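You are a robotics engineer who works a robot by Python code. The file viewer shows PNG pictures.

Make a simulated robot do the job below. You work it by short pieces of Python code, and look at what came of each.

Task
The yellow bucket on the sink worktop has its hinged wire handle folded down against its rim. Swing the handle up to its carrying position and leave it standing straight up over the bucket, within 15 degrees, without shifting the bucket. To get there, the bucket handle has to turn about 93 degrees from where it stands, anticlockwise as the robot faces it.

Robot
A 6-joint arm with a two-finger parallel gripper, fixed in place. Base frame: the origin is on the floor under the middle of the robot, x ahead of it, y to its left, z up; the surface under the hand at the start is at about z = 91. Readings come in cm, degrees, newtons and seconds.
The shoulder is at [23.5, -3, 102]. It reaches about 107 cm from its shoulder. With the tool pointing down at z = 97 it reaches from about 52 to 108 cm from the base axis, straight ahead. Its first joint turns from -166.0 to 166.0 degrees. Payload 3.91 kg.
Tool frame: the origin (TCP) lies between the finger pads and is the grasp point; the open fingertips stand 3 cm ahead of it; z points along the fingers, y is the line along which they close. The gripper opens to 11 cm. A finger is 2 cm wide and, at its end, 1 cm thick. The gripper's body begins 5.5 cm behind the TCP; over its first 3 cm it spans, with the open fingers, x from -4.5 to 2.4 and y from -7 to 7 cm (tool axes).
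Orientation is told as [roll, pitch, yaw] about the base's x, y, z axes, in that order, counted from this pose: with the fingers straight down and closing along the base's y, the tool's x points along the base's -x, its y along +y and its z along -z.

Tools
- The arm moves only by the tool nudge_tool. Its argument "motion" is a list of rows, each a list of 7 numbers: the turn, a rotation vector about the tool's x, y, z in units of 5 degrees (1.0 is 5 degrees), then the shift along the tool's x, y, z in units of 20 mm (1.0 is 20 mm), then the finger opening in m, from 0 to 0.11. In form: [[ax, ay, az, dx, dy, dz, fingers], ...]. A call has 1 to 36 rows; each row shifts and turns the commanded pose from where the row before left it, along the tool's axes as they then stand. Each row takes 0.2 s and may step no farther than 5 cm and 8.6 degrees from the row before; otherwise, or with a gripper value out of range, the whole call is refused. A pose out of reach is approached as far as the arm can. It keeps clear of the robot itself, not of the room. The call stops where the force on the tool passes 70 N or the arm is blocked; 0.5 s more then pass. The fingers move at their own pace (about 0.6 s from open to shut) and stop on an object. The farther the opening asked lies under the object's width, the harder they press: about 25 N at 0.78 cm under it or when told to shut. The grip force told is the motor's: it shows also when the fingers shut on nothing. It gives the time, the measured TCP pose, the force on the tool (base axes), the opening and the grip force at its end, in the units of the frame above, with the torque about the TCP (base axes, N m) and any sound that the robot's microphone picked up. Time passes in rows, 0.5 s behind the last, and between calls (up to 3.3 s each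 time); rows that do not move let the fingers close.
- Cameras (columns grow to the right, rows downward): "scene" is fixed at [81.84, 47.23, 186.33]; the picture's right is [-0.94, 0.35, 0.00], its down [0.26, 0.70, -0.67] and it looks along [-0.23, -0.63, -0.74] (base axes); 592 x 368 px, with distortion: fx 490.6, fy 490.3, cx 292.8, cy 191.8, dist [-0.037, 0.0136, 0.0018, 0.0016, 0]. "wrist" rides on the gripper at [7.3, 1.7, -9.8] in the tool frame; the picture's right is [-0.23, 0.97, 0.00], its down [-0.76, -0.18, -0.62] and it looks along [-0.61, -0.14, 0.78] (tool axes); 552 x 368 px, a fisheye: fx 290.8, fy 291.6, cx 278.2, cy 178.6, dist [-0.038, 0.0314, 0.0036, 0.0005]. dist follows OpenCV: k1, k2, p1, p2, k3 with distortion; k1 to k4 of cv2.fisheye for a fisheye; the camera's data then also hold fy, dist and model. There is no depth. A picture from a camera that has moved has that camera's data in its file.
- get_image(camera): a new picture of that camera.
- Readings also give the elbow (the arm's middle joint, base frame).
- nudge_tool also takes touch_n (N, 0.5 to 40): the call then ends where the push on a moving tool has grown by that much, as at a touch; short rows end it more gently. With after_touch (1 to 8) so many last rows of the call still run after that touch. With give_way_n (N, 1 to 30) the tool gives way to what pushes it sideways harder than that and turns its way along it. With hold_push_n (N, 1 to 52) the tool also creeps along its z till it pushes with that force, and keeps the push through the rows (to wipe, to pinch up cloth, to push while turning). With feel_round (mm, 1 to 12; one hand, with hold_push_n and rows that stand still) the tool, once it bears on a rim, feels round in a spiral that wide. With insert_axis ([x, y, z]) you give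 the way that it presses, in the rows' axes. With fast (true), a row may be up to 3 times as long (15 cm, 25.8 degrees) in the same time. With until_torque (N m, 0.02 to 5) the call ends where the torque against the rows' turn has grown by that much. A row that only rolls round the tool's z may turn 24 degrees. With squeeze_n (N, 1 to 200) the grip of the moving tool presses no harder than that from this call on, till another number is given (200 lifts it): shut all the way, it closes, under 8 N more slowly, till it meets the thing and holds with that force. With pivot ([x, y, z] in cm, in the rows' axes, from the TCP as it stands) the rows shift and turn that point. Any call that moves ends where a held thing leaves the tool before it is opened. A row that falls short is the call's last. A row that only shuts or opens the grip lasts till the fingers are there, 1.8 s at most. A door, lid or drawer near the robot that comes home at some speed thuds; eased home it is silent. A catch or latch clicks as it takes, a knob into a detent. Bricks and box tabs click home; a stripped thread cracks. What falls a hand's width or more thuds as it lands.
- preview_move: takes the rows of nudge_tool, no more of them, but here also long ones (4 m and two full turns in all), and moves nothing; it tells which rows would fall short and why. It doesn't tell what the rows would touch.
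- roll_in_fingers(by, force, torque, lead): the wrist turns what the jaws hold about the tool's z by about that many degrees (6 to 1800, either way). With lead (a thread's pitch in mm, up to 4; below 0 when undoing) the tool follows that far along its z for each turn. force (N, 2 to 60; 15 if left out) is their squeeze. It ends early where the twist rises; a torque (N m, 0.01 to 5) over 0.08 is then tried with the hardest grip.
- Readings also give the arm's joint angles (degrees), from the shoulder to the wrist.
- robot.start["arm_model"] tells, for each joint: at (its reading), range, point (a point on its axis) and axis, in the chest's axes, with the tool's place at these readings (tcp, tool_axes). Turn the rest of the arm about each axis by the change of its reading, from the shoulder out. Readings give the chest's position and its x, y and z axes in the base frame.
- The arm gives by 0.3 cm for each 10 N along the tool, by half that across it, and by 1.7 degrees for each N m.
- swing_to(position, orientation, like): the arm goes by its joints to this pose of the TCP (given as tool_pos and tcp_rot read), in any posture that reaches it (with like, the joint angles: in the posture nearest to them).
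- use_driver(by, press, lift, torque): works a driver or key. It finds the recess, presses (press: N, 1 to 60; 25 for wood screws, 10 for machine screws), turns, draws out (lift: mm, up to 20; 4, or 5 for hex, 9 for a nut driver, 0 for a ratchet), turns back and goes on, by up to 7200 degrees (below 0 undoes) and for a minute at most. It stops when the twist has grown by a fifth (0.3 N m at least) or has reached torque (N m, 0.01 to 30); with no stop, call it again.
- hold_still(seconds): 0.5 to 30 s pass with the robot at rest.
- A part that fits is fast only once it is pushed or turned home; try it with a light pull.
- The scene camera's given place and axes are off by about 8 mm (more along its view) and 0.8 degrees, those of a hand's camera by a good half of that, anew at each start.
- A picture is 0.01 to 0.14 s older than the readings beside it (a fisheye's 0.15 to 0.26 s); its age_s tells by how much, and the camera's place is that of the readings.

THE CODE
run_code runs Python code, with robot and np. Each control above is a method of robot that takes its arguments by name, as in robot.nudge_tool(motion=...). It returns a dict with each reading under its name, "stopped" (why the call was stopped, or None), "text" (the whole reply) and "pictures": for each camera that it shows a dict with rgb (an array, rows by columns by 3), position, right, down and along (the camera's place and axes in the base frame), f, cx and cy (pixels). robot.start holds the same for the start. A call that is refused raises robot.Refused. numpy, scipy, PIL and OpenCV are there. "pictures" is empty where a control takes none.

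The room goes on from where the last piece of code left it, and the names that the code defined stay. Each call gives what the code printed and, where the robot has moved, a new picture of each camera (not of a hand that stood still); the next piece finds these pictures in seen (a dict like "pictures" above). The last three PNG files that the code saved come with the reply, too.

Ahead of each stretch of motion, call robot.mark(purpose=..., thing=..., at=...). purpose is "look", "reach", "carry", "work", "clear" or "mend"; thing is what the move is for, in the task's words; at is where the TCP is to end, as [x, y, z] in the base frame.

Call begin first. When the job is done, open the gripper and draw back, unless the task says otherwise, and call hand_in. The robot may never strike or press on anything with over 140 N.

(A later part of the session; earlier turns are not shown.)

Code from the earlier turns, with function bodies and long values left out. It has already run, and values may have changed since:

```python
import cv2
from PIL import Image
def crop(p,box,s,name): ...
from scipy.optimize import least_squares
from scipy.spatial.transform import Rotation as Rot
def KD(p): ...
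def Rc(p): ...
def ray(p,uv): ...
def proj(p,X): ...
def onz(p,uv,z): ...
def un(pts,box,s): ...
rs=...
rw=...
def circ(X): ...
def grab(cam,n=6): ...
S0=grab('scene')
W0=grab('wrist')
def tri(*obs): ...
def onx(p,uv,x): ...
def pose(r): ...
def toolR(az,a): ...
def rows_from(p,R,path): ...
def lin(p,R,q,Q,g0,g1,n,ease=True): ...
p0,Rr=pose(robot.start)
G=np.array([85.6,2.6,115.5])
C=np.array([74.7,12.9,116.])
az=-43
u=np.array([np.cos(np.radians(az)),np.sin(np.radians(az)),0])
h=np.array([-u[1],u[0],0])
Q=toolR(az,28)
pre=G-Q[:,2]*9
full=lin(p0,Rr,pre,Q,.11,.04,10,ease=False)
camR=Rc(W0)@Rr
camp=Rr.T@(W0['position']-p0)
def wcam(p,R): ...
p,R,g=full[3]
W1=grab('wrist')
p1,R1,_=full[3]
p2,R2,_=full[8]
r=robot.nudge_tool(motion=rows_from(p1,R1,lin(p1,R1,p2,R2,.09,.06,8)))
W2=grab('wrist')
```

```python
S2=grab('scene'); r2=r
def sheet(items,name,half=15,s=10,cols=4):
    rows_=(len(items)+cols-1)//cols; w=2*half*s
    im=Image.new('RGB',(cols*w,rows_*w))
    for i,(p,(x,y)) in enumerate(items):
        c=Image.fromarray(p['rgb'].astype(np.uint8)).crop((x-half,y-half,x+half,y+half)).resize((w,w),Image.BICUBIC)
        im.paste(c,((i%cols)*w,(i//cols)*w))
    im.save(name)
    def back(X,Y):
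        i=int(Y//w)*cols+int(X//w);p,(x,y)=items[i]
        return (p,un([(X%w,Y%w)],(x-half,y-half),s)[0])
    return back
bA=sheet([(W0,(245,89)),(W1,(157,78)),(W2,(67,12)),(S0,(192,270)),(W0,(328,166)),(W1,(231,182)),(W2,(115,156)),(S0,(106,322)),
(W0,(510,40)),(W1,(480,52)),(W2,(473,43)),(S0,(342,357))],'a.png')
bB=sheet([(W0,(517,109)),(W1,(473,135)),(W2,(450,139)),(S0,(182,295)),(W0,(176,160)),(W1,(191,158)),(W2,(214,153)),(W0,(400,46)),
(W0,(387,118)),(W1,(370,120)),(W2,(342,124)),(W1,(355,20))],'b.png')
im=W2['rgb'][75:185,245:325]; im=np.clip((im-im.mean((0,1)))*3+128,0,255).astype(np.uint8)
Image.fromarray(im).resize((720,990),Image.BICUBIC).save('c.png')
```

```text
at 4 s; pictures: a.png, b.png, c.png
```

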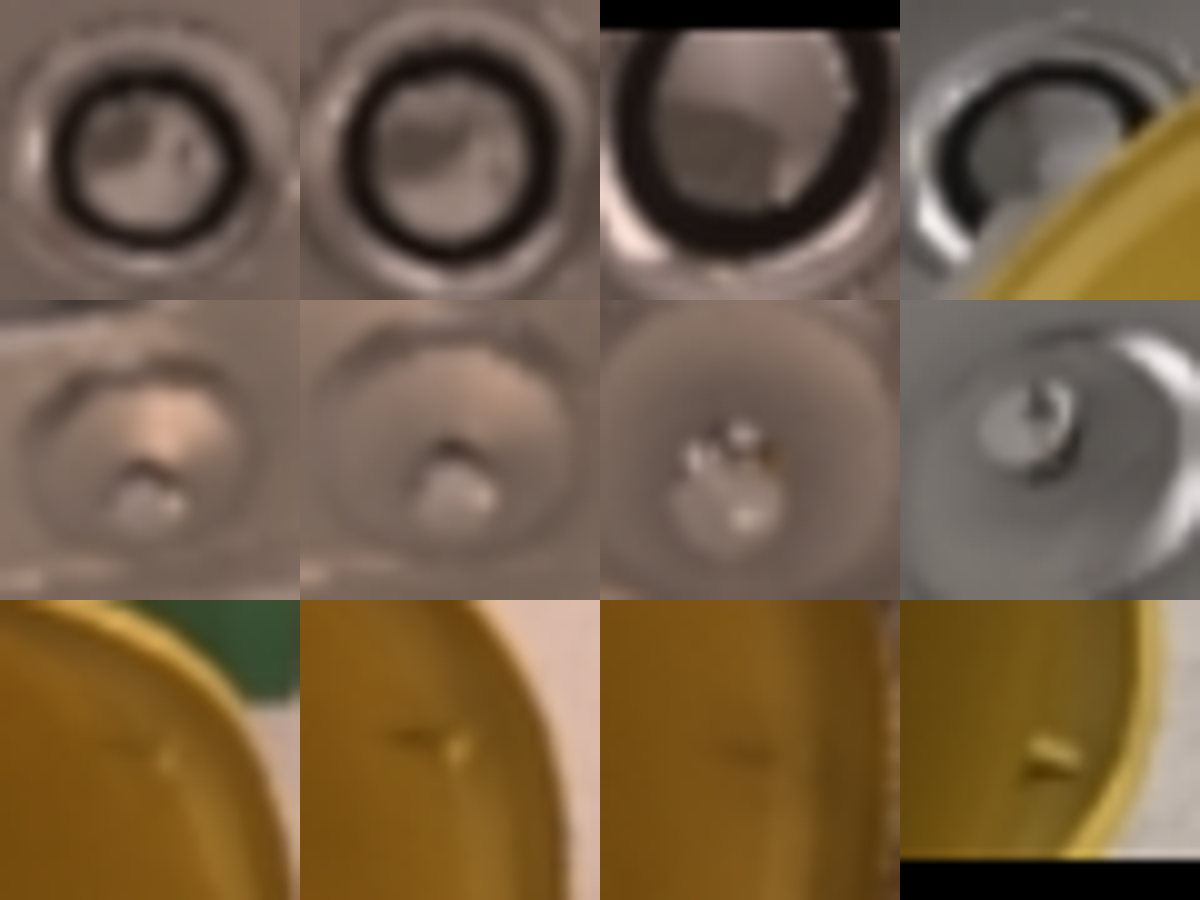

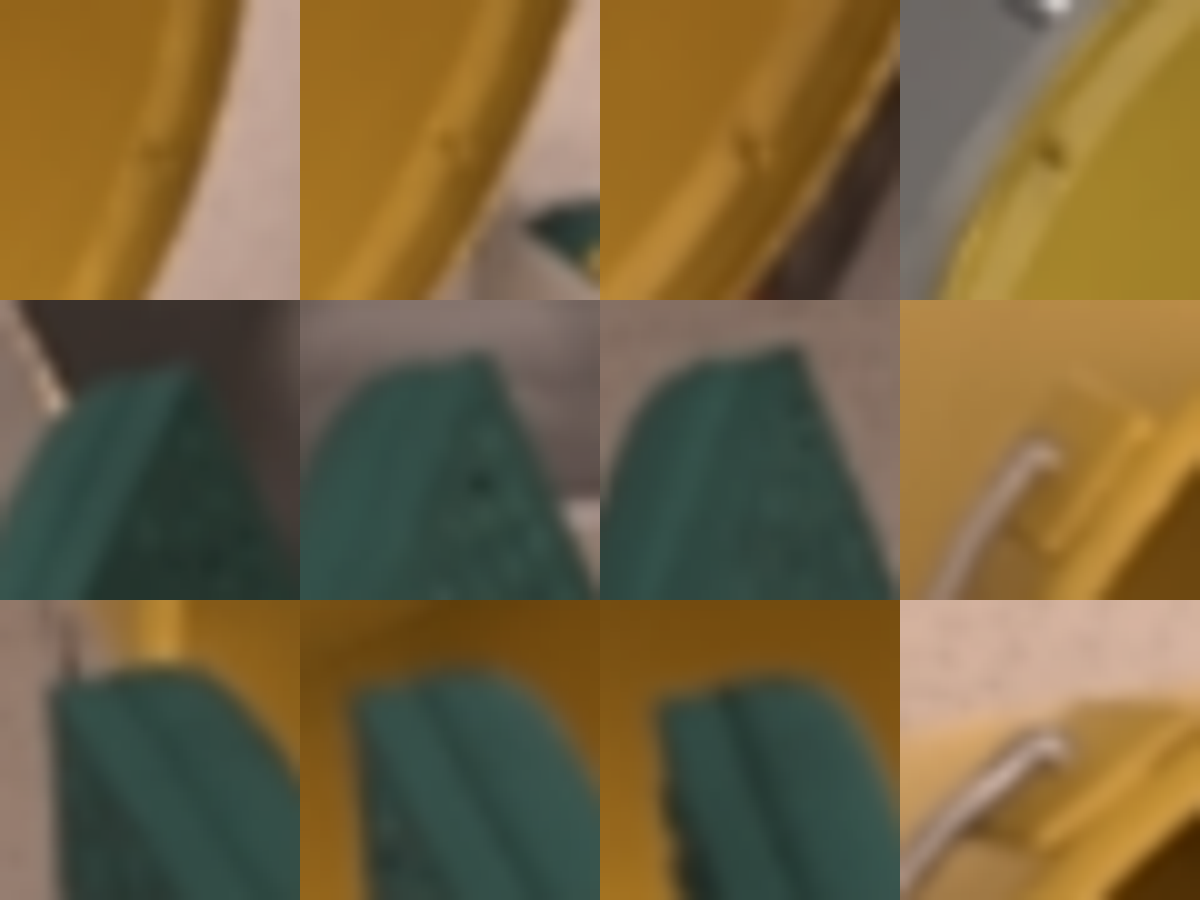

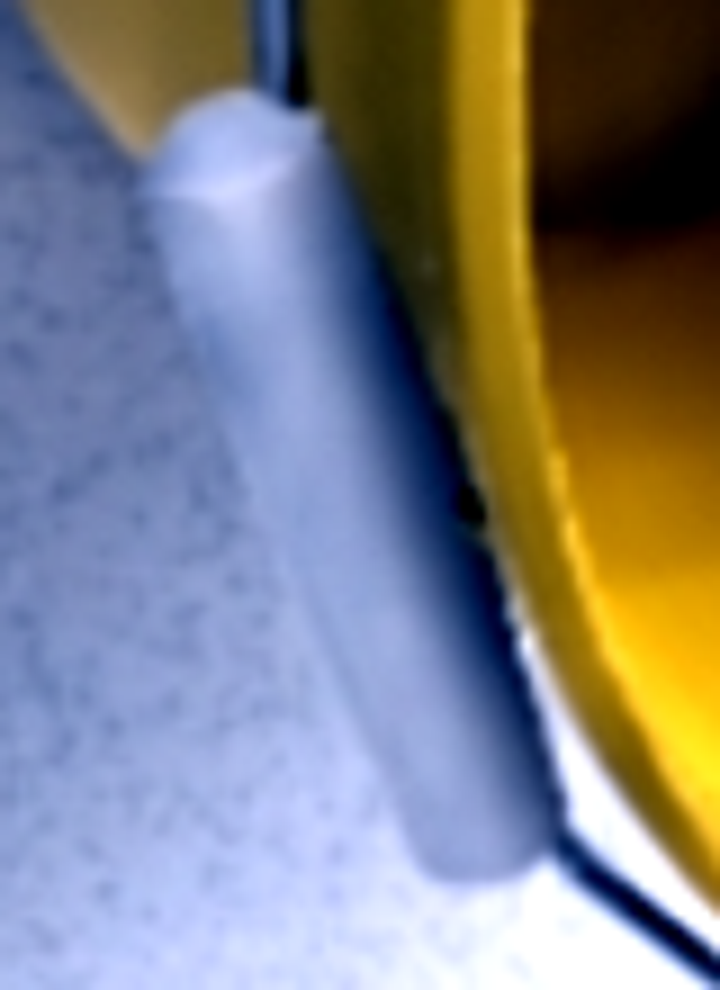

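```python
from scipy.ndimage import map_coordinates,gaussian_filter
cams={'S':S0,'0':W0,'1':W1,'2':W2}
def nm(p): return [k for k,v in cams.items() if v is p][0]
pts={'drain':[bA(150,159),bA(452,156),bA(750,112),bA(1048,155)],
'plug':[bA(142,507),bA(452,500),bA(726,507),bA(1015,435)],
'sp':[bA(160,753),bA(450,745),bA(755,750),bA(1053,762)],
'm2':[bB(155,152),bB(452,147),bB(753,149)],
'hinge':[bB(1040,453),bB(1045,743)]}
tips=[(bB(190,360)[1],-5.505),(bB(488,352)[1],-4.565),(bB(798,342)[1],-3.055),(bB(50,683)[1],5.505),(bB(350,690)[1],4.565),(bB(655,698)[1],3.055)]
def refine(p,uv,mode):
    im=p['rgb']; f=(im[...,0]*0.8-im[...,2]) if mode=='y' else im.sum(2)
    if mode=='y': f=-im[...,2]
    uv=np.array(uv);t=np.gradient(uv,axis=0);t/=np.linalg.norm(t,axis=1)[:,None];n=np.c_[-t[:,1],t[:,0]]
    o=[];s=np.arange(-1.8,1.81,.1)
    for a,b in zip(uv,n):
        v=map_coordinates(f,[a[1]+s*b[1],a[0]+s*b[0]],order=3);g=np.abs(np.gradient(v))**3;o.append(a+b*(g@s)/g.sum())
    return np.array(o)
rim=[('S',refine(S0,rs[2:],'y'),1),('0',refine(W0,rw[9:],'y'),1),
('1',refine(W1,un([(875,430),(850,545),(790,635),(720,705),(670,738)],(270,0),4),'y'),1),
('1',refine(W1,un([(258,140),(290,280),(340,420),(430,555),(540,655),(660,732),(780,778),(860,792)],(295,120),10),'y'),1),
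('2',refine(W2,un([(1035,380),(1005,470),(950,578),(880,665),(800,732),(725,772)],(220,0),4),'y'),1),
('2',refine(W2,un([(335,575),(365,635),(410,695),(460,742)],(220,0),4),'y'),1),
('2',refine(W2,un([(405,20),(370,95),(345,195),(334,300),(336,400),(350,500)],(220,0),4),'i'),-1),
('1',refine(W1,un([(520,42),(450,70),(380,125),(310,205),(260,300),(232,390)],(270,0),4),'i'),-1),
('0',refine(W0,un([(600,97),(530,103),(460,130),(380,190),(300,270),(245,365),(212,460)],(350,0),5),'i'),-1)]
sl=[('2',un([(328,130),(385,280),(450,430),(505,590),(560,800)],(245,75),9)),('2',un([(138,195),(215,410),(300,610),(410,850)],(245,75),9)),
('1',un([(190,430),(340,568),(500,712)],(295,120),10)),('S',un([(100,497),(190,345),(300,190)],(150,260),9))]
ends=[('2',un([(230,148)],(245,75),9)[0],-1,1.),('1',un([(222,352)],(295,120),10)[0],-1,1.),('2',un([(486,835)],(245,75),9)[0],1,1.),('1',un([(540,678)],(295,120),10)[0],1,1.),('S',un([(145,520)],(150,260),9)[0],1,2.)]
def adj(p,d):
    c=dict(p);M=Rc(p);c['position']=p['position']+d[:3]@M
    c['right'],c['down'],c['along']=Rot.from_rotvec(d[3:],degrees=True).as_matrix()@M;return c
Wt=wcam(np.zeros(3),np.eye(3))
th=np.linspace(0,2*np.pi,3000)
def res(x,det=False):
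    cs={k:adj(v,x[6:12] if k=='S' else x[:6]) for k,v in cams.items()}
    o={}
    o['prior']=np.r_[x[:3]/.35,x[3:6]/.4,x[6:9]/.8,x[9:12]/.7,(x[12]-.9)/.15,(x[13]-3)/.1]
    o['tips']=np.concatenate([proj(adj(Wt,x[:6]),[x[12],y,x[13]])[0]-uv for uv,y in tips])/1.
    cx,cy,cz,R,mr=x[14:19]
    ring=np.c_[cx+R*np.cos(th),cy+R*np.sin(th),cz+0*th]
    e=[]
    for k,uv,sg in rim:
        c=cs[k];d=ray(c,uv);V=ring-c['position'];al=V@d.T;D=np.sqrt(np.maximum((V**2).sum(1)[:,None]-al**2,0));j=D.argmin(0);ii=np.arange(len(j))
        X=onz(c,uv,cz);s=np.sign(np.hypot(X[:,0]-cx,X[:,1]-cy)-R)
        e.append((s*D[j,ii]-sg*mr)/al[j,ii]*c['f'])
    o['rim']=np.concatenate(e)/.8
    Gc=x[19:22];a=np.radians(x[22]);hh=np.array([-np.sin(a),np.cos(a),0]);sr,hl=x[23:25]
    e=[]
    for k,uv in sl:
        c=cs[k];d=ray(c,uv);n=np.cross(d,hh);n/=np.linalg.norm(n,axis=1)[:,None];V=Gc-c['position']
        e.append((np.abs(n@V)-sr)/np.linalg.norm(V)*c['f'])
    o['sl']=np.concatenate(e)/.6
    o['ends']=np.concatenate([(proj(cs[k],Gc+s*hl*hh)[0]-uv)/w for k,uv,s,w in ends])
    for i,(k,ob) in enumerate(pts.items()):
        o[k]=np.concatenate([proj(cs[nm(p)],x[25+3*i:28+3*i])[0]-uv for p,uv in ob])/.5
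    return o if det else np.concatenate(list(o.values()))
x0=np.r_[np.zeros(12),.9,3,74.7,12.9,118.2,13.2,.4,85.6,3.2,115.5,-43,.9,4.5,np.concatenate([tri(*ob)[0] for ob in pts.values()])]
sol=least_squares(res,x0,loss='soft_l1');x=sol.x
sd=np.sqrt(np.diag(np.linalg.inv(sol.jac.T@sol.jac)))
np.set_printoptions(suppress=True,linewidth=160)
for n_,a,b in (('wrist',0,6),('scene',6,12),('tip',12,14),('rim',14,19),('sleeve',19,25),('pts',25,40)): print(n_,x[a:b].round(2),sd[a:b].round(2))
for k,v in res(x,True).items(): print(k,v.round(1))
```

```text
wrist [-0.1   0.04 -0.76 -0.06  0.11  0.02] [0.05 0.13 0.13 0.18 0.17 0.18]
scene [-0.72  0.22 -0.67  1.07 -0.33  0.89] [0.41 0.45 0.5  0.33 0.25 0.53]
tip [0.9  3.02] [0.13 0.1 ]
rim [ 75.41  14.46 116.64  13.76   0.34] [0.11 0.13 0.17 0.06 0.03]
sleeve [ 86.09   4.54 114.54 -41.7    0.91   4.02] [0.11 0.13 0.19 0.51 0.03 0.07]
pts [ 82.9  -28.06  71.81 102.97  -8.65  92.51  65.26  23.37 116.35  78.19  27.66 115.99  65.66   3.77 114.82] [0.24 0.31 0.67 0.25 0.21 0.47 0.15 0.18 0.22 0.18 0.27 0.21 0.13 0.16 0.36]
prior [-0.3  0.1 -2.2 -0.1  0.3  0.1 -0.9  0.3 -0.8  1.5 -0.5  1.3  0.   0.2]
tips [ 0.   0.8 -0.3  0.   0.5  0.1  0.2 -0.4  0.2 -0.2 -0.5 -0. ]
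rim [-0.3  0.6 -0.4  1.5 -0.5 -0.3 -0.4  0.2  0.  -0.  -0.5 -0.4 -0.2 -0.1 -0.  -0.6 -0.7 -0.8  1.1  3.7  2.4  1.8  1.2  0.2  0.1  1.9  0.8  0.8  0.7  0.8  1.2
 -1.3 -1.2  0.   0.3 -1.3 -3.2  0.2 -0.3 -1.5 -2.4 -0.2  0.  -0.1  0.4  0.1 -0.4  0.  -0.6 -0.8 -0.5 -0.5  0.2  1.5  0.8  0.4  0.2  0.1  0.2  0.3]
sl [-0.5 -0.2  1.6  1.3 -2.1 -0.4  1.5  1.  -1.4  0.3  0.1 -0.9 -0.1  0.7 -1.3]
ends [-0.   0.5 -1.3 -0.2  0.4 -0.3  0.1 -0.5 -0.4  0.7]
drain [-0.1  0.8 -1.4 -0.2  1.1  0.2  0.2  0.1]
plug [ 2.8  1.1  0.4 -1.1 -2.4 -0.1  0.1  0.2]
sp [-0.6 -0.2 -0.9 -3.2 11.5  2.3 -0.5  0.2]
m2 [-0.1 -0.  -1.2 -4.   0.8  2.5]
hinge [ 0.3  0.  -0.2 -0.1]
at 4 s; pictures: none, as the robot has not moved
```

```python
def overlay(p,box,s,lines,name):
    im=np.array(Image.fromarray(p['rgb'].astype(np.uint8)).crop(box).resize(((box[2]-box[0])*s,(box[3]-box[1])*s),Image.BICUBIC))
    for X,col in lines:
        uv=(proj(p,X)-box[:2]+.5)*s-.5
        cv2.polylines(im,[np.round(uv).astype(np.int32)],False,col,1,cv2.LINE_AA)
    Image.fromarray(im).save(name)
def fing(p,R,g): return [(p+np.array([[1,s*g/2,-3],[1,s*g/2,3],[-1,s*g/2,3],[-1,s*(g/2+1),3],[1,s*(g/2+1),3],[1,s*g/2,3]])@R.T,(255,0,0)) for s in(-1,1)]
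dw,ds=x[:6],x[6:12]
overlay(adj(S2,ds),(110,190,220,270),8,fing(*pose(r2),6.11),'a.png')
overlay(adj(S0,ds),(230,20,330,115),8,fing(p0,Rr,11),'b.png')
A0,A1,A2=[adj(w,dw) for w in (W0,W1,W2)]
X,e=tri((A0,un([(553,99)],(365,5),9)),(A1,un([(486,9)],(270,0),4)));print('rib',X,e,np.hypot(*(X[:2]-x[14:16])))
# counter height by texture
gx,gy=np.meshgrid(np.arange(98,109,.1),np.arange(-20,4,.1))
for z in np.arange(89,93.1,.5):
    v=[]
    for A in (A0,A1,A2):
        uv=proj(A,np.c_[gx.ravel(),gy.ravel(),gx.ravel()*0+z]);t=map_coordinates(A['rgb'].mean(2),[uv[:,1],uv[:,0]],order=1).reshape(gx.shape)
        t=(gaussian_filter(t,1.5)-gaussian_filter(t,8))[70:180];v.append(t.ravel())
    print(z,np.corrcoef(v)[[0,1,0],[1,2,2]].round(2))
```

```text
rib [ 62.16  10.39 111.15] [0.09, 0.09] 13.860079256234123
89.0 [0.83 0.17 0.17]
89.5 [0.82 0.27 0.2 ]
90.0 [0.77 0.32 0.17]
90.5 [0.75 0.3  0.15]
91.0 [0.73 0.37 0.19]
91.5 [0.7  0.42 0.23]
92.0 [0.68 0.47 0.27]
92.5 [0.63 0.55 0.33]
93.0 [0.53 0.57 0.23]
at 4 s; pictures: a.png, b.png
```

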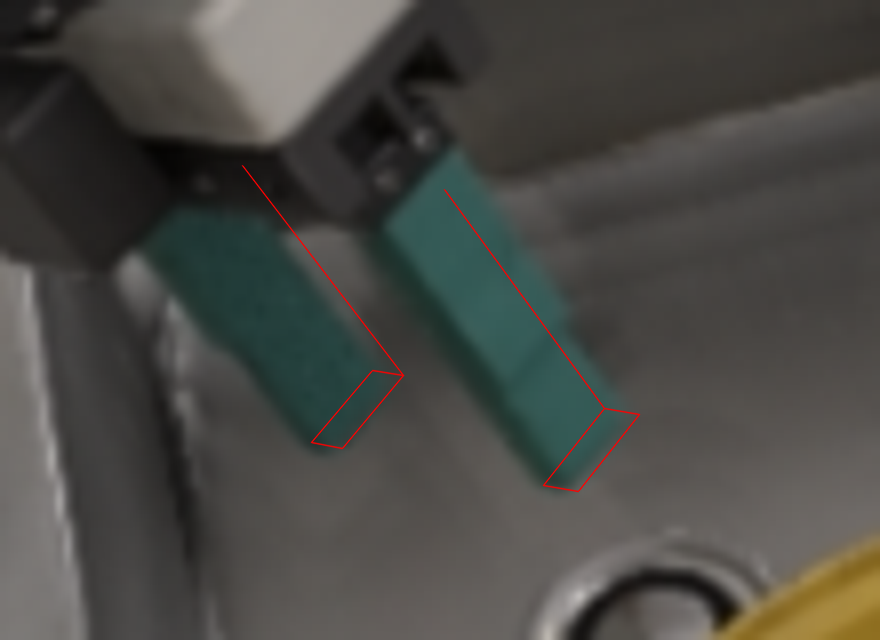

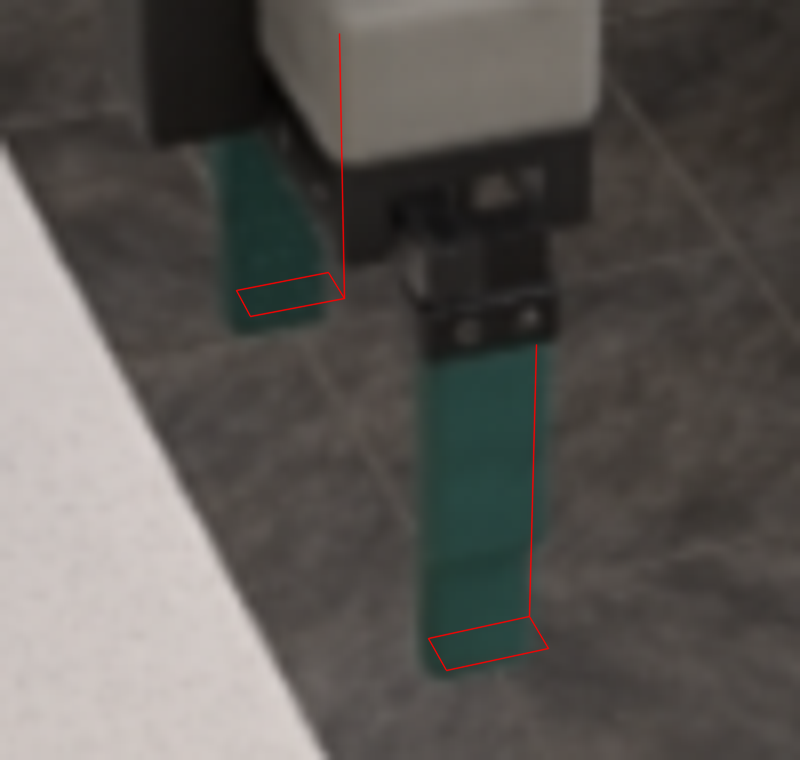

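```python
az=-42.4;u=np.array([np.cos(np.radians(az)),np.sin(np.radians(az)),0]);h=np.array([-u[1],u[0],0]);k=np.array([0,0,1.])
G=x[19:22].copy();RH=14.6;SR=.91
C=G-RH*(u*np.cos(np.radians(-3))+k*np.sin(np.radians(-3)));print(C)
def hand(theta,a,depth,gap,op,s=-1.9):
    t=np.radians(theta);Sx=C+RH*(u*np.cos(t)+k*np.sin(t))+s*h;Q=toolR(az,a)
    return Sx+Q[:,2]*(depth-3)+Q[:,1]*(op/2-SR-gap),Q,op/100
for a,d in ((34,-2),(36,-2),(38,-2),(38,2),(40,2),(42,2),(44,2)):
    q,Q,g=hand(-3,a,d,.6,4.8);print(a,d,q.round(1),robot.preview_move(motion=rows_from(p2,R2,lin(p2,R2,q,Q,.06,g,8)))['text'])
q,Q,g=hand(-3,40,2,.6,4.8)
path=lin(p2,R2,q,Q,.06,g,6)+[hand(t,40*(90-t)/93,2,0,4.8) for t in np.linspace(-3,90,16)]
print(robot.preview_move(motion=rows_from(p2,R2,path))['text'])
```

```text
[ 75.32520448  14.37569691 115.30461147]
34 -2 [ 86.3   1.8 119.2] every row is in reach
36 -2 [ 86.4   1.6 119.1] every row is in reach
38 -2 [ 86.6   1.5 119. ] every row is in reach
38 2 [ 84.7   3.2 115.9] every row is in reach
40 2 [ 84.8   3.2 115.9] every row is in reach
42 2 [ 84.8   3.1 115.9] every row is in reach
44 2 [ 84.9   3.1 115.9] every row is in reach
every row is in reach
at 4 s; pictures: scene, wrist
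```

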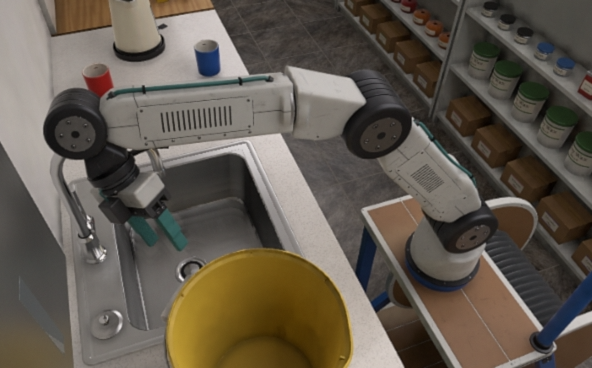

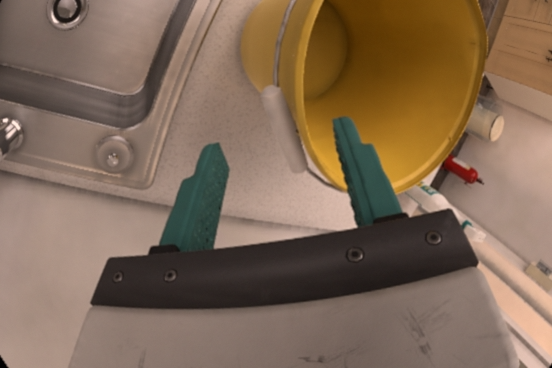

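```python
q,Q,g=hand(-3,37,-2.7,.6,4.8)
rows=rows_from(p2,R2,lin(p2,R2,q,Q,.06,g,6))
pv=robot.preview_move(motion=rows);print(pv['text'])
if 'every row' in pv['text']:
    robot.mark(purpose="reach",thing="bucket handle",at=[84.8,3.1,115.9])
    r3=robot.nudge_tool(motion=rows);cur=(q,Q,g);print(r3['text'],q)
    W3=grab('wrist');S3=grab('scene')
def model(theta):
    t=np.radians(theta);e=u*np.cos(t)+k*np.sin(t);ph=np.linspace(0,2*np.pi,90)[:,None]
    L=[(x[14:17]+x[17]*(u*np.cos(ph)+h*np.sin(ph)),(0,0,255)),(C+RH*(h*np.cos(ph/2)+e*np.sin(ph/2)),(0,255,0))]
    for s in(-4.02,-1.9,4.02):L.append((C+RH*e+s*h+SR*(u*np.cos(ph)+k*np.sin(ph)),(255,0,0)))
    return L
overlay(adj(W3,dw),(190,0,552,220),3,model(-3),'a.png')
overlay(adj(S3,ds),(120,220,260,368),6,model(-3),'b.png')
```

```text
every row is in reach
time_s: 5.9
tool_pos: [86.78, 1.41, 119.5]
tcp_rot: [36.8, -0.1, 47.4]
contact_force: [-0.3, 0.1, 1.3]
moment: [0.0, -0.02, -0.01]
opening: 4.78
gripper_force: 0.1
joint angles: [3.2, 37.1, 0.0, 55.5, 24.9, 115.2, -45.5]
elbow: [52.69, -4.72, 133.56]
joints allow a turn about the tool's z of: [210.0, -120.0]
chest position: [23.5, -0.05, 102.04]
chest axes: [[1.0, 0.0, -0.0001], [0.0, 1.0, 0.0], [0.0001, 0.0, 1.0]] [ 86.81897594   1.30750306 119.62834429]
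at 6 s; pictures: scene, wrist, a.png, b.png
```

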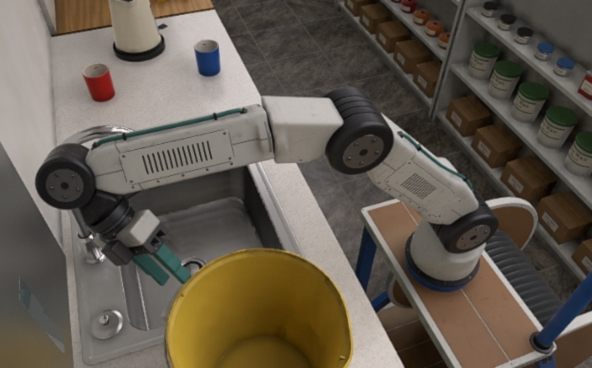

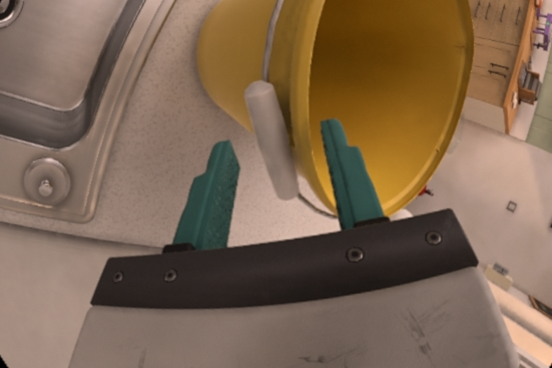

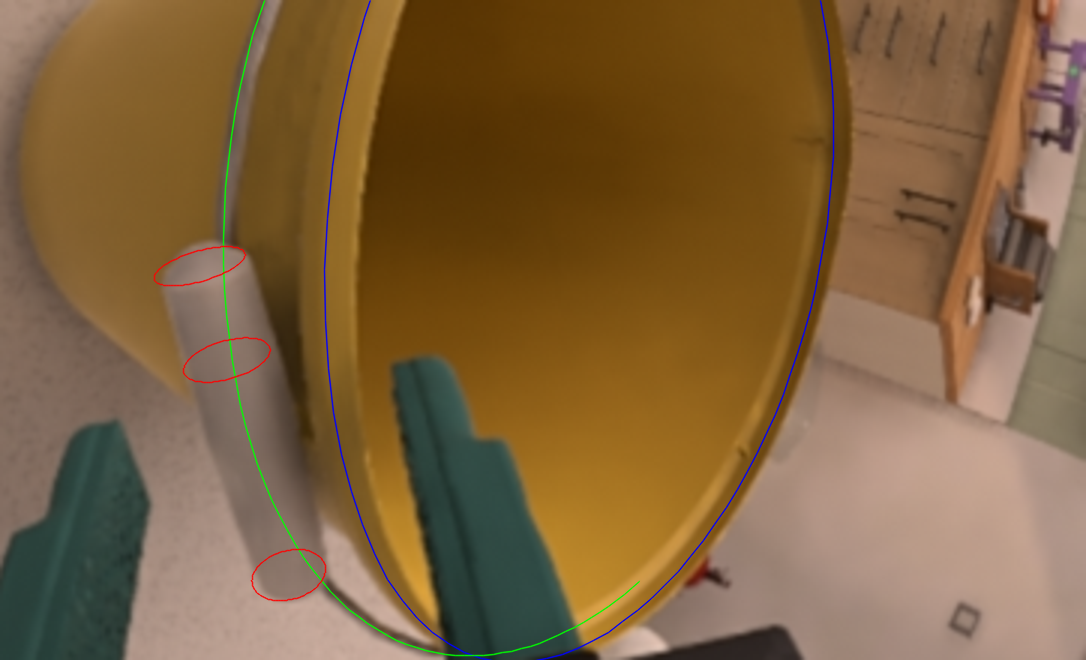

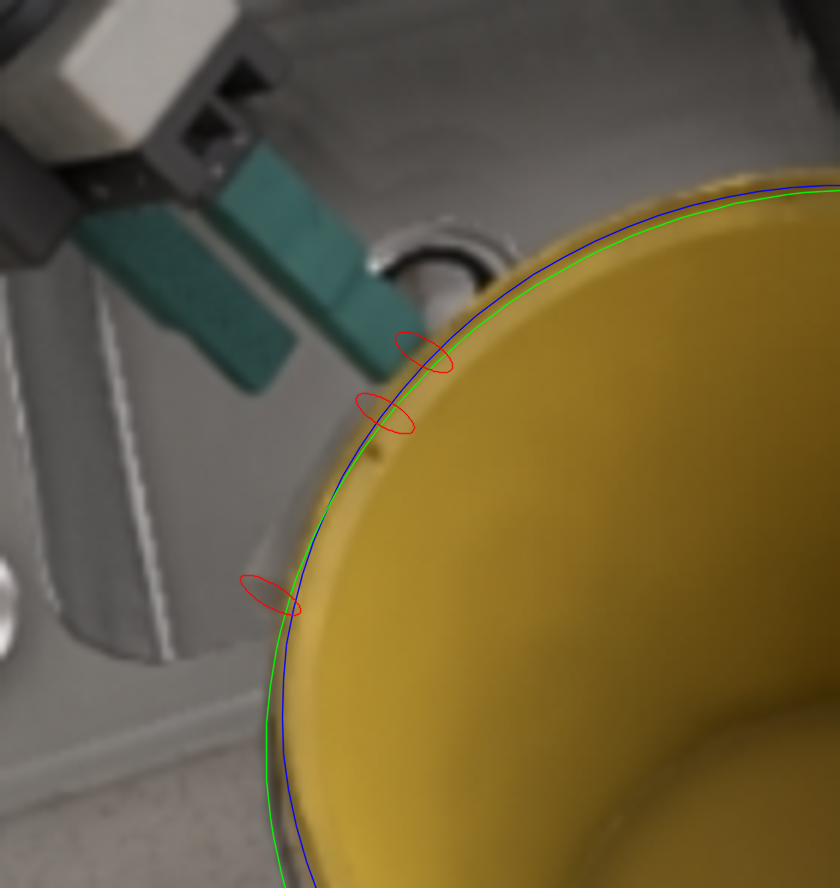

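```python
tg=hand(-3,41,2.0,.35,4.8)
rows=rows_from(cur[0],cur[1],lin(cur[0],cur[1],tg[0],tg[1],.048,.048,9))
pv=robot.preview_move(motion=rows);print(pv['text'])
if 'every row' in pv['text']:
    r4=robot.nudge_tool(motion=rows,touch_n=5);cur=tg;print(r4['text'],tg[0])
    W4=grab('wrist');S4=grab('scene')
    overlay(adj(W4,dw),(170,20,440,260),4,model(-3),'a.png')
    overlay(adj(S4,ds),(120,220,370,368),4,model(-3),'b.png')
```

```text
every row is in reach
time_s: 8.6
tool_pos: [84.65, 3.2, 115.99]
tcp_rot: [41.2, -0.1, 47.4]
contact_force: [0.5, 0.5, -0.3]
moment: [-0.05, 0.02, 0.02]
opening: 4.78
gripper_force: 0.1
joint angles: [2.3, 35.0, 0.0, 65.0, 27.2, 111.2, -47.0]
elbow: [51.41, -4.31, 134.9]
joints allow a turn about the tool's z of: [220.0, -120.0]
chest position: [23.5, -0.05, 102.04]
chest axes: [[1.0, 0.0, -0.0001], [0.0, 1.0, 0.0], [0.0001, 0.0, 1.0]] [ 84.65982859   3.27907553 116.04312338]
at 9 s; pictures: scene, wrist, a.png, b.png
```

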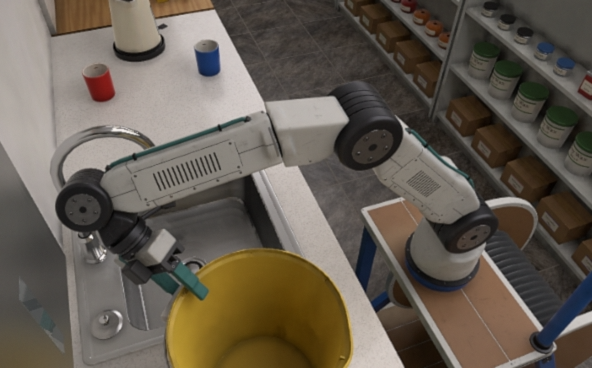

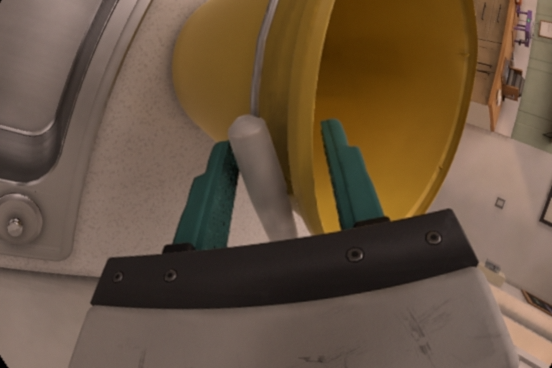

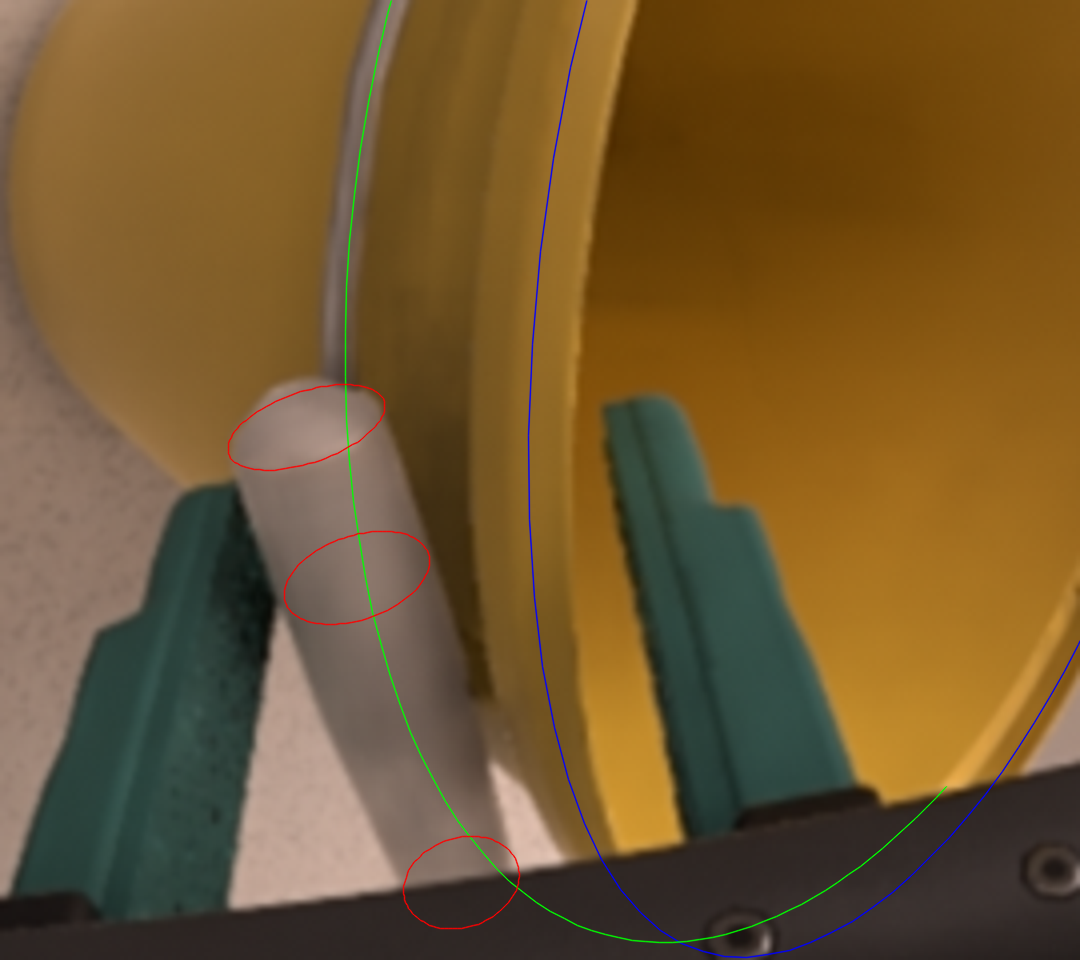

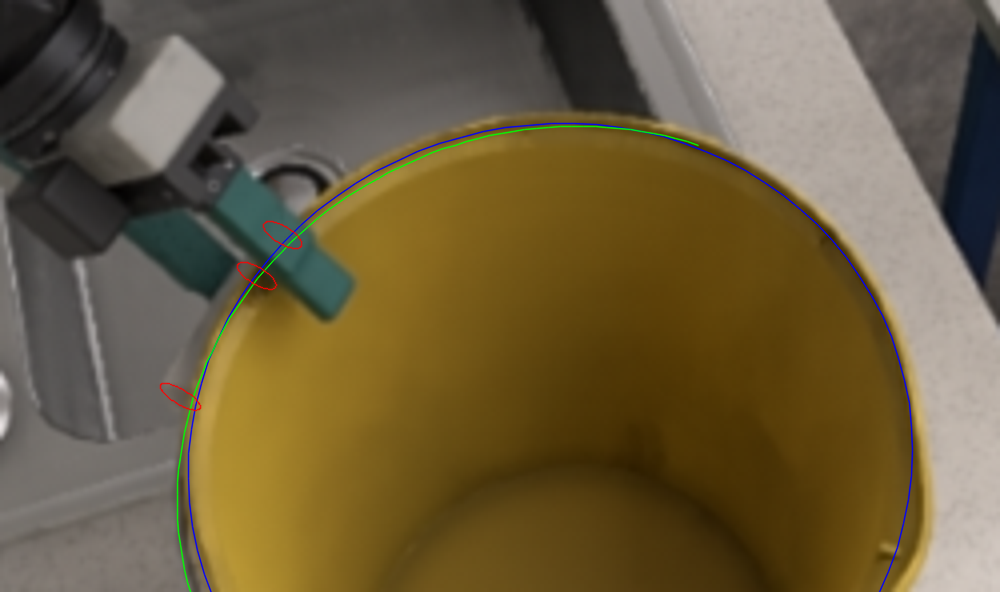

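```python
def enh(p,box,s,name):
    im=p['rgb'][box[1]:box[3],box[0]:box[2]]; im=np.clip((im-im.mean((0,1)))*2.2+128,0,255).astype(np.uint8)
    Image.fromarray(im).resize((im.shape[1]*s,im.shape[0]*s),Image.BICUBIC).save(name)
enh(W3,(225,60,345,220),6,'a.png');enh(W4,(215,90,345,250),6,'b.png')
```

```text
at 9 s; pictures: a.png, b.png
```

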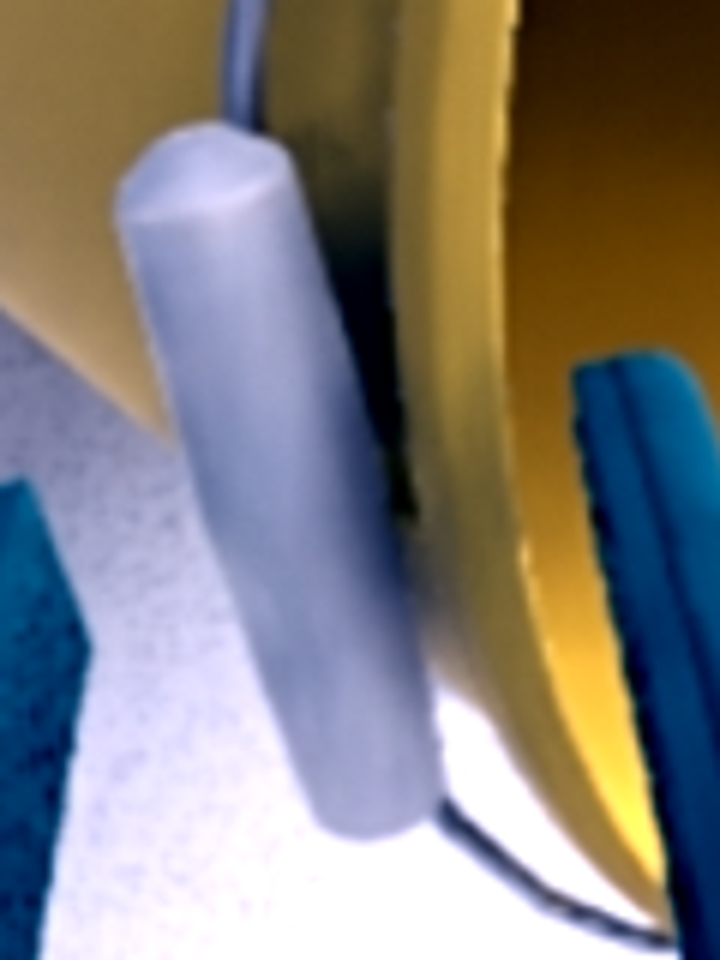

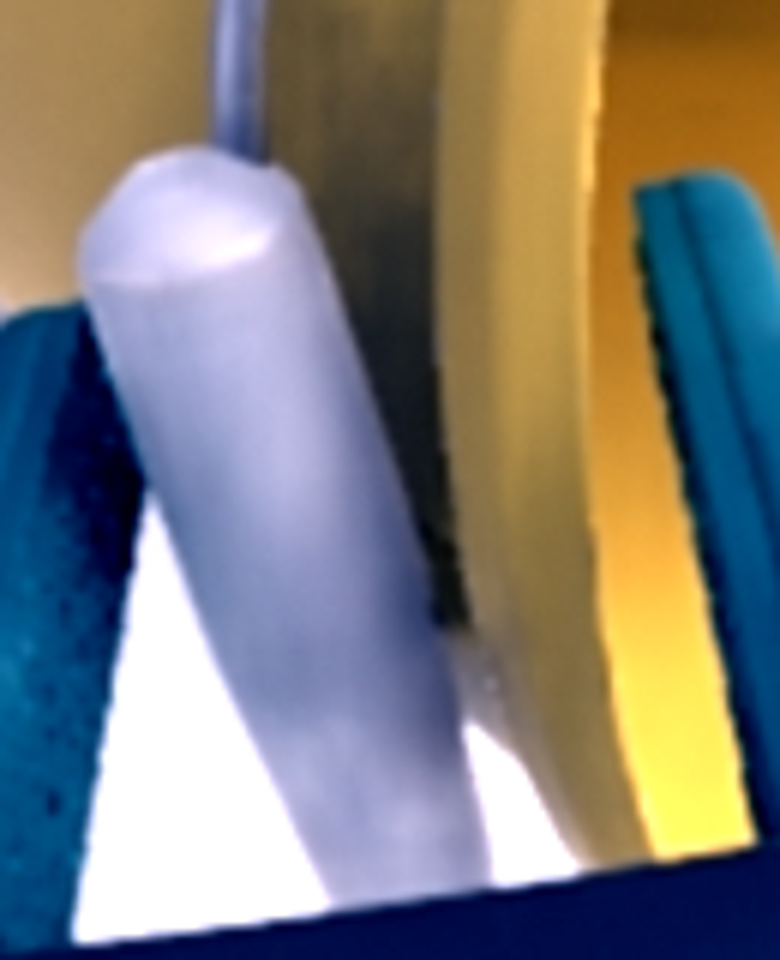

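```python
b3,b4=(225,60),(215,90)
cams2={'1':W1,'2':W2,'3':W3,'4':W4}
sl2=sl[:3]+[('3',un([(116,225),(160,390),(205,530),(255,670),(308,805),(293,165),(335,300),(380,455),(432,690),(443,785)],b3,6)),
('4',un([(80,280),(120,395),(160,510),(240,710),(325,895),(300,190),(355,360),(410,510),(465,735),(490,870)],b4,6))]
ends2=ends[:4]+[('3',un([(204,178)],b3,6)[0],-1,1.),('3',un([(376,795)],b3,6)[0],1,1.),('4',un([(189,222)],b4,6)[0],-1,1.)]
inner=[(a,b) for a,b,s in rim if s<0 and a=='2']+[('3',un([(516,20),(505,200),(506,400),(526,560),(575,710),(650,860)],b3,6)),('4',un([(606,20),(592,200),(587,400),(598,580),(620,720),(648,850)],b4,6))]
outer=[('1',rim[3][1][1:7]),('2',rim[5][1]),('2',un([(522,100),(518,300),(525,500),(560,700)],(230,50),8)),('3',un([(392,100),(390,280),(412,490),(510,745),(580,850),(655,922)],b3,6)),('4',un([(440,100),(436,300),(448,490),(470,620),(570,860)],b4,6))]
def res2(y,det=False):
    cs={kk:adj(adj(v,y[:6]),y[20+6*i:26+6*i]) for i,(kk,v) in enumerate(cams2.items())}
    o={'prior':np.r_[y[:3]/.4,y[3:6]/.4,(y[6]-.9)/.15,(y[7]-3)/.05,(y[20:].reshape(-1,6)/[.04,.04,.04,.12,.12,.12]).ravel(),(y[8:10]-x[14:16])/.15]}
    o['tips']=np.concatenate([proj(adj(Wt,y[:6]),[y[6],yy,y[7]])[0]-uv for uv,yy in tips])/.7
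    for nme,ob,(R,z) in (('in',inner,y[10:12]),('out',outer,y[12:14])):
        o[nme]=np.concatenate([(np.linalg.norm(onz(cs[kk],uv,z)[:,:2]-y[8:10],axis=1)-R)/.07 for kk,uv in ob])
    Gc=y[14:17];a=np.radians(y[17]);hh=np.array([-np.sin(a),np.cos(a),0]);sr,hl=y[18:20];e=[]
    for kk,uv in sl2:
        c=cs[kk];d=ray(c,uv);n=np.cross(d,hh);n/=np.linalg.norm(n,axis=1)[:,None];V=Gc-c['position']
        e.append((np.abs(n@V)-sr)/np.linalg.norm(V)*c['f'])
    o['sl']=np.concatenate(e)/.7
    o['ends']=np.concatenate([(proj(cs[kk],Gc+s*hl*hh)[0]-uv)/w for kk,uv,s,w in ends2])
    return o if det else np.concatenate(list(o.values()))
s2=least_squares(res2,np.r_[dw,.9,3,x[14:16],13.5,117,14.1,116.4,x[19:25],np.zeros(24)],loss='soft_l1');y=s2.x
sd=np.sqrt(np.diag(np.linalg.inv(s2.jac.T@s2.jac)))
for n_,a,b in (('wrist',0,8),('rim',8,14),('sleeve',14,20)): print(n_,y[a:b].round(2),sd[a:b].round(2))
for kk,v in res2(y,True).items(): print(kk,v.round(1))
print('sleeve r',np.linalg.norm(y[14:16]-y[8:10]),'in tool',(y[14:17]-cur[0])@cur[1])
```

```text
wrist [-0.09  0.11 -0.78 -0.27  0.09  0.26  0.9   3.  ] [0.08 0.14 0.1  0.36 0.26 0.2  0.12 0.05]
rim [ 75.41  14.38  13.59 117.25  13.95 116.12] [0.12 0.16 0.15 0.15 0.14 0.16]
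sleeve [ 86.15   4.83 114.27 -42.07   0.94   4.08] [0.1  0.18 0.22 0.39 0.02 0.07]
prior [-0.2  0.3 -2.  -0.7  0.2  0.7  0.   0.1  0.1 -0.5 -0.  -2.1 -0.2  0.7  0.3  0.4  0.1  0.8 -0.4 -0.5 -1.2  0.1  0.1  0.1  1.3 -0.1  0.6 -0.1 -0.4 -0.  -0.3
  0.2  0.  -0.5]
tips [-0.   0.6 -0.5 -0.5  0.7 -0.3  0.3 -0.   0.2  0.1 -0.8  0.2]
in [-0.1  0.3  0.2  0.6  0.1 -0.8 -0.5 -0.7  0.1  0.4 -1.  -0.5 -0.1 -0.1  0.2  0.3  0.3  1.9]
out [-1.3  1.3 -0.   0.6  1.2  2.3 -1.  -0.8 -0.9 -0.5 -2.4 -3.2 -1.5  0.7  0.4  0.7  1.2 -1.2 -1.1 -0.   0.3  0.7  1.1  1.3 -0.2]
sl [-1.9 -1.4  0.4  0.4 -2.1  0.7  2.   1.2 -1.3 -0.1 -0.8 -2.2 -0.3  1.5  1.6  0.6 -1.7 -0.4  1.   2.1  0.4 -2.8 -1.1 -0.4  0.6  0.5 -1.8 -0.7  0.4  3.   0.8
 -2.9]
ends [ 1.   0.6 -0.2  0.9  0.6  0.   0.8  1.3 -0.7 -0.1  0.1 -0.9 -0.8 -0.1]
sleeve r 14.379060236926932 in tool [-2.14868451 -1.20807289  1.29906012]
at 9 s; pictures: none, as the robot has not moved
```

```python
C=np.array([75.41,14.42,115.1]);RH=14.45;SR=.92
fa=lambda t:np.interp(t,[-3,14,30,60,90],[41,36,31,18,0])
fd=lambda t:np.interp(t,[-3,3,8,11,14,22,30,60,90],[1.4,1.1,.84,.66,.62,.62,.7,1.4,1.6])
ts=[-3,-1,1,3,5,7,9,11,13,15,17,19,21,23,25,27,29,30]
path=[hand(t,fa(t),fd(t),0,4.8) for t in ts]
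for t,(q,Q,g) in zip(ts,path):
    tip=q+Q@[-1,-2.4,3];print(t,round(np.linalg.norm(tip[:2]-C[:2]),2),tip[2].round(2),end=' | ')
rows=rows_from(cur[0],cur[1],path)
pv=robot.preview_move(motion=rows);print(pv['text'])
if 'every row' in pv['text']:
    robot.mark(purpose="work",thing="bucket handle",at=hand(90,0,1.6,0,4.8)[0].round(1).tolist())
    r5=robot.nudge_tool(motion=rows,touch_n=5);cur=path[-1];print(r5['text'],cur[0])
    W5=grab('wrist');S5=grab('scene')
    overlay(adj(W5,dw),(170,20,440,260),4,model(30),'a.png')
    overlay(adj(S5,ds),(120,180,370,368),4,model(30),'b.png')
```

```text
-3 14.23 112.68 | -1 14.33 113.26 | 1 14.41 113.84 | 3 14.48 114.42 | 5 14.52 115.01 | 7 14.54 115.59 | 9 14.56 116.18 | 11 14.55 116.78 | 13 14.47 117.3 | 15 14.37 117.8 | 17 14.24 118.29 | 19 14.1 118.77 | 21 13.94 119.25 | 23 13.76 119.72 | 25 13.55 120.16 | 27 13.33 120.6 | 29 13.1 121.04 | 30 12.97 121.25 | every row is in reach
time_s: 13.2
tool_pos: [83.24, 4.56, 124.97]
tcp_rot: [31.2, 0.2, 47.7]
contact_force: [0.6, -0.5, -0.2]
moment: [-0.01, -0.02, -0.01]
opening: 4.84
gripper_force: 0.5
joint angles: [-0.4, 29.5, 0.0, 59.1, 22.5, 113.7, -42.2]
elbow: [48.13, -2.9, 137.61]
joints allow a turn about the tool's z of: [210.0, -130.0]
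chest position: [23.5, -0.05, 102.04]
chest axes: [[1.0, 0.0, -0.0001], [0.0, 1.0, 0.0], [0.0001, 0.0, 1.0]] [ 83.30786009   4.63532445 125.05874114]
at 13 s; pictures: scene, wrist, a.png, b.png
```

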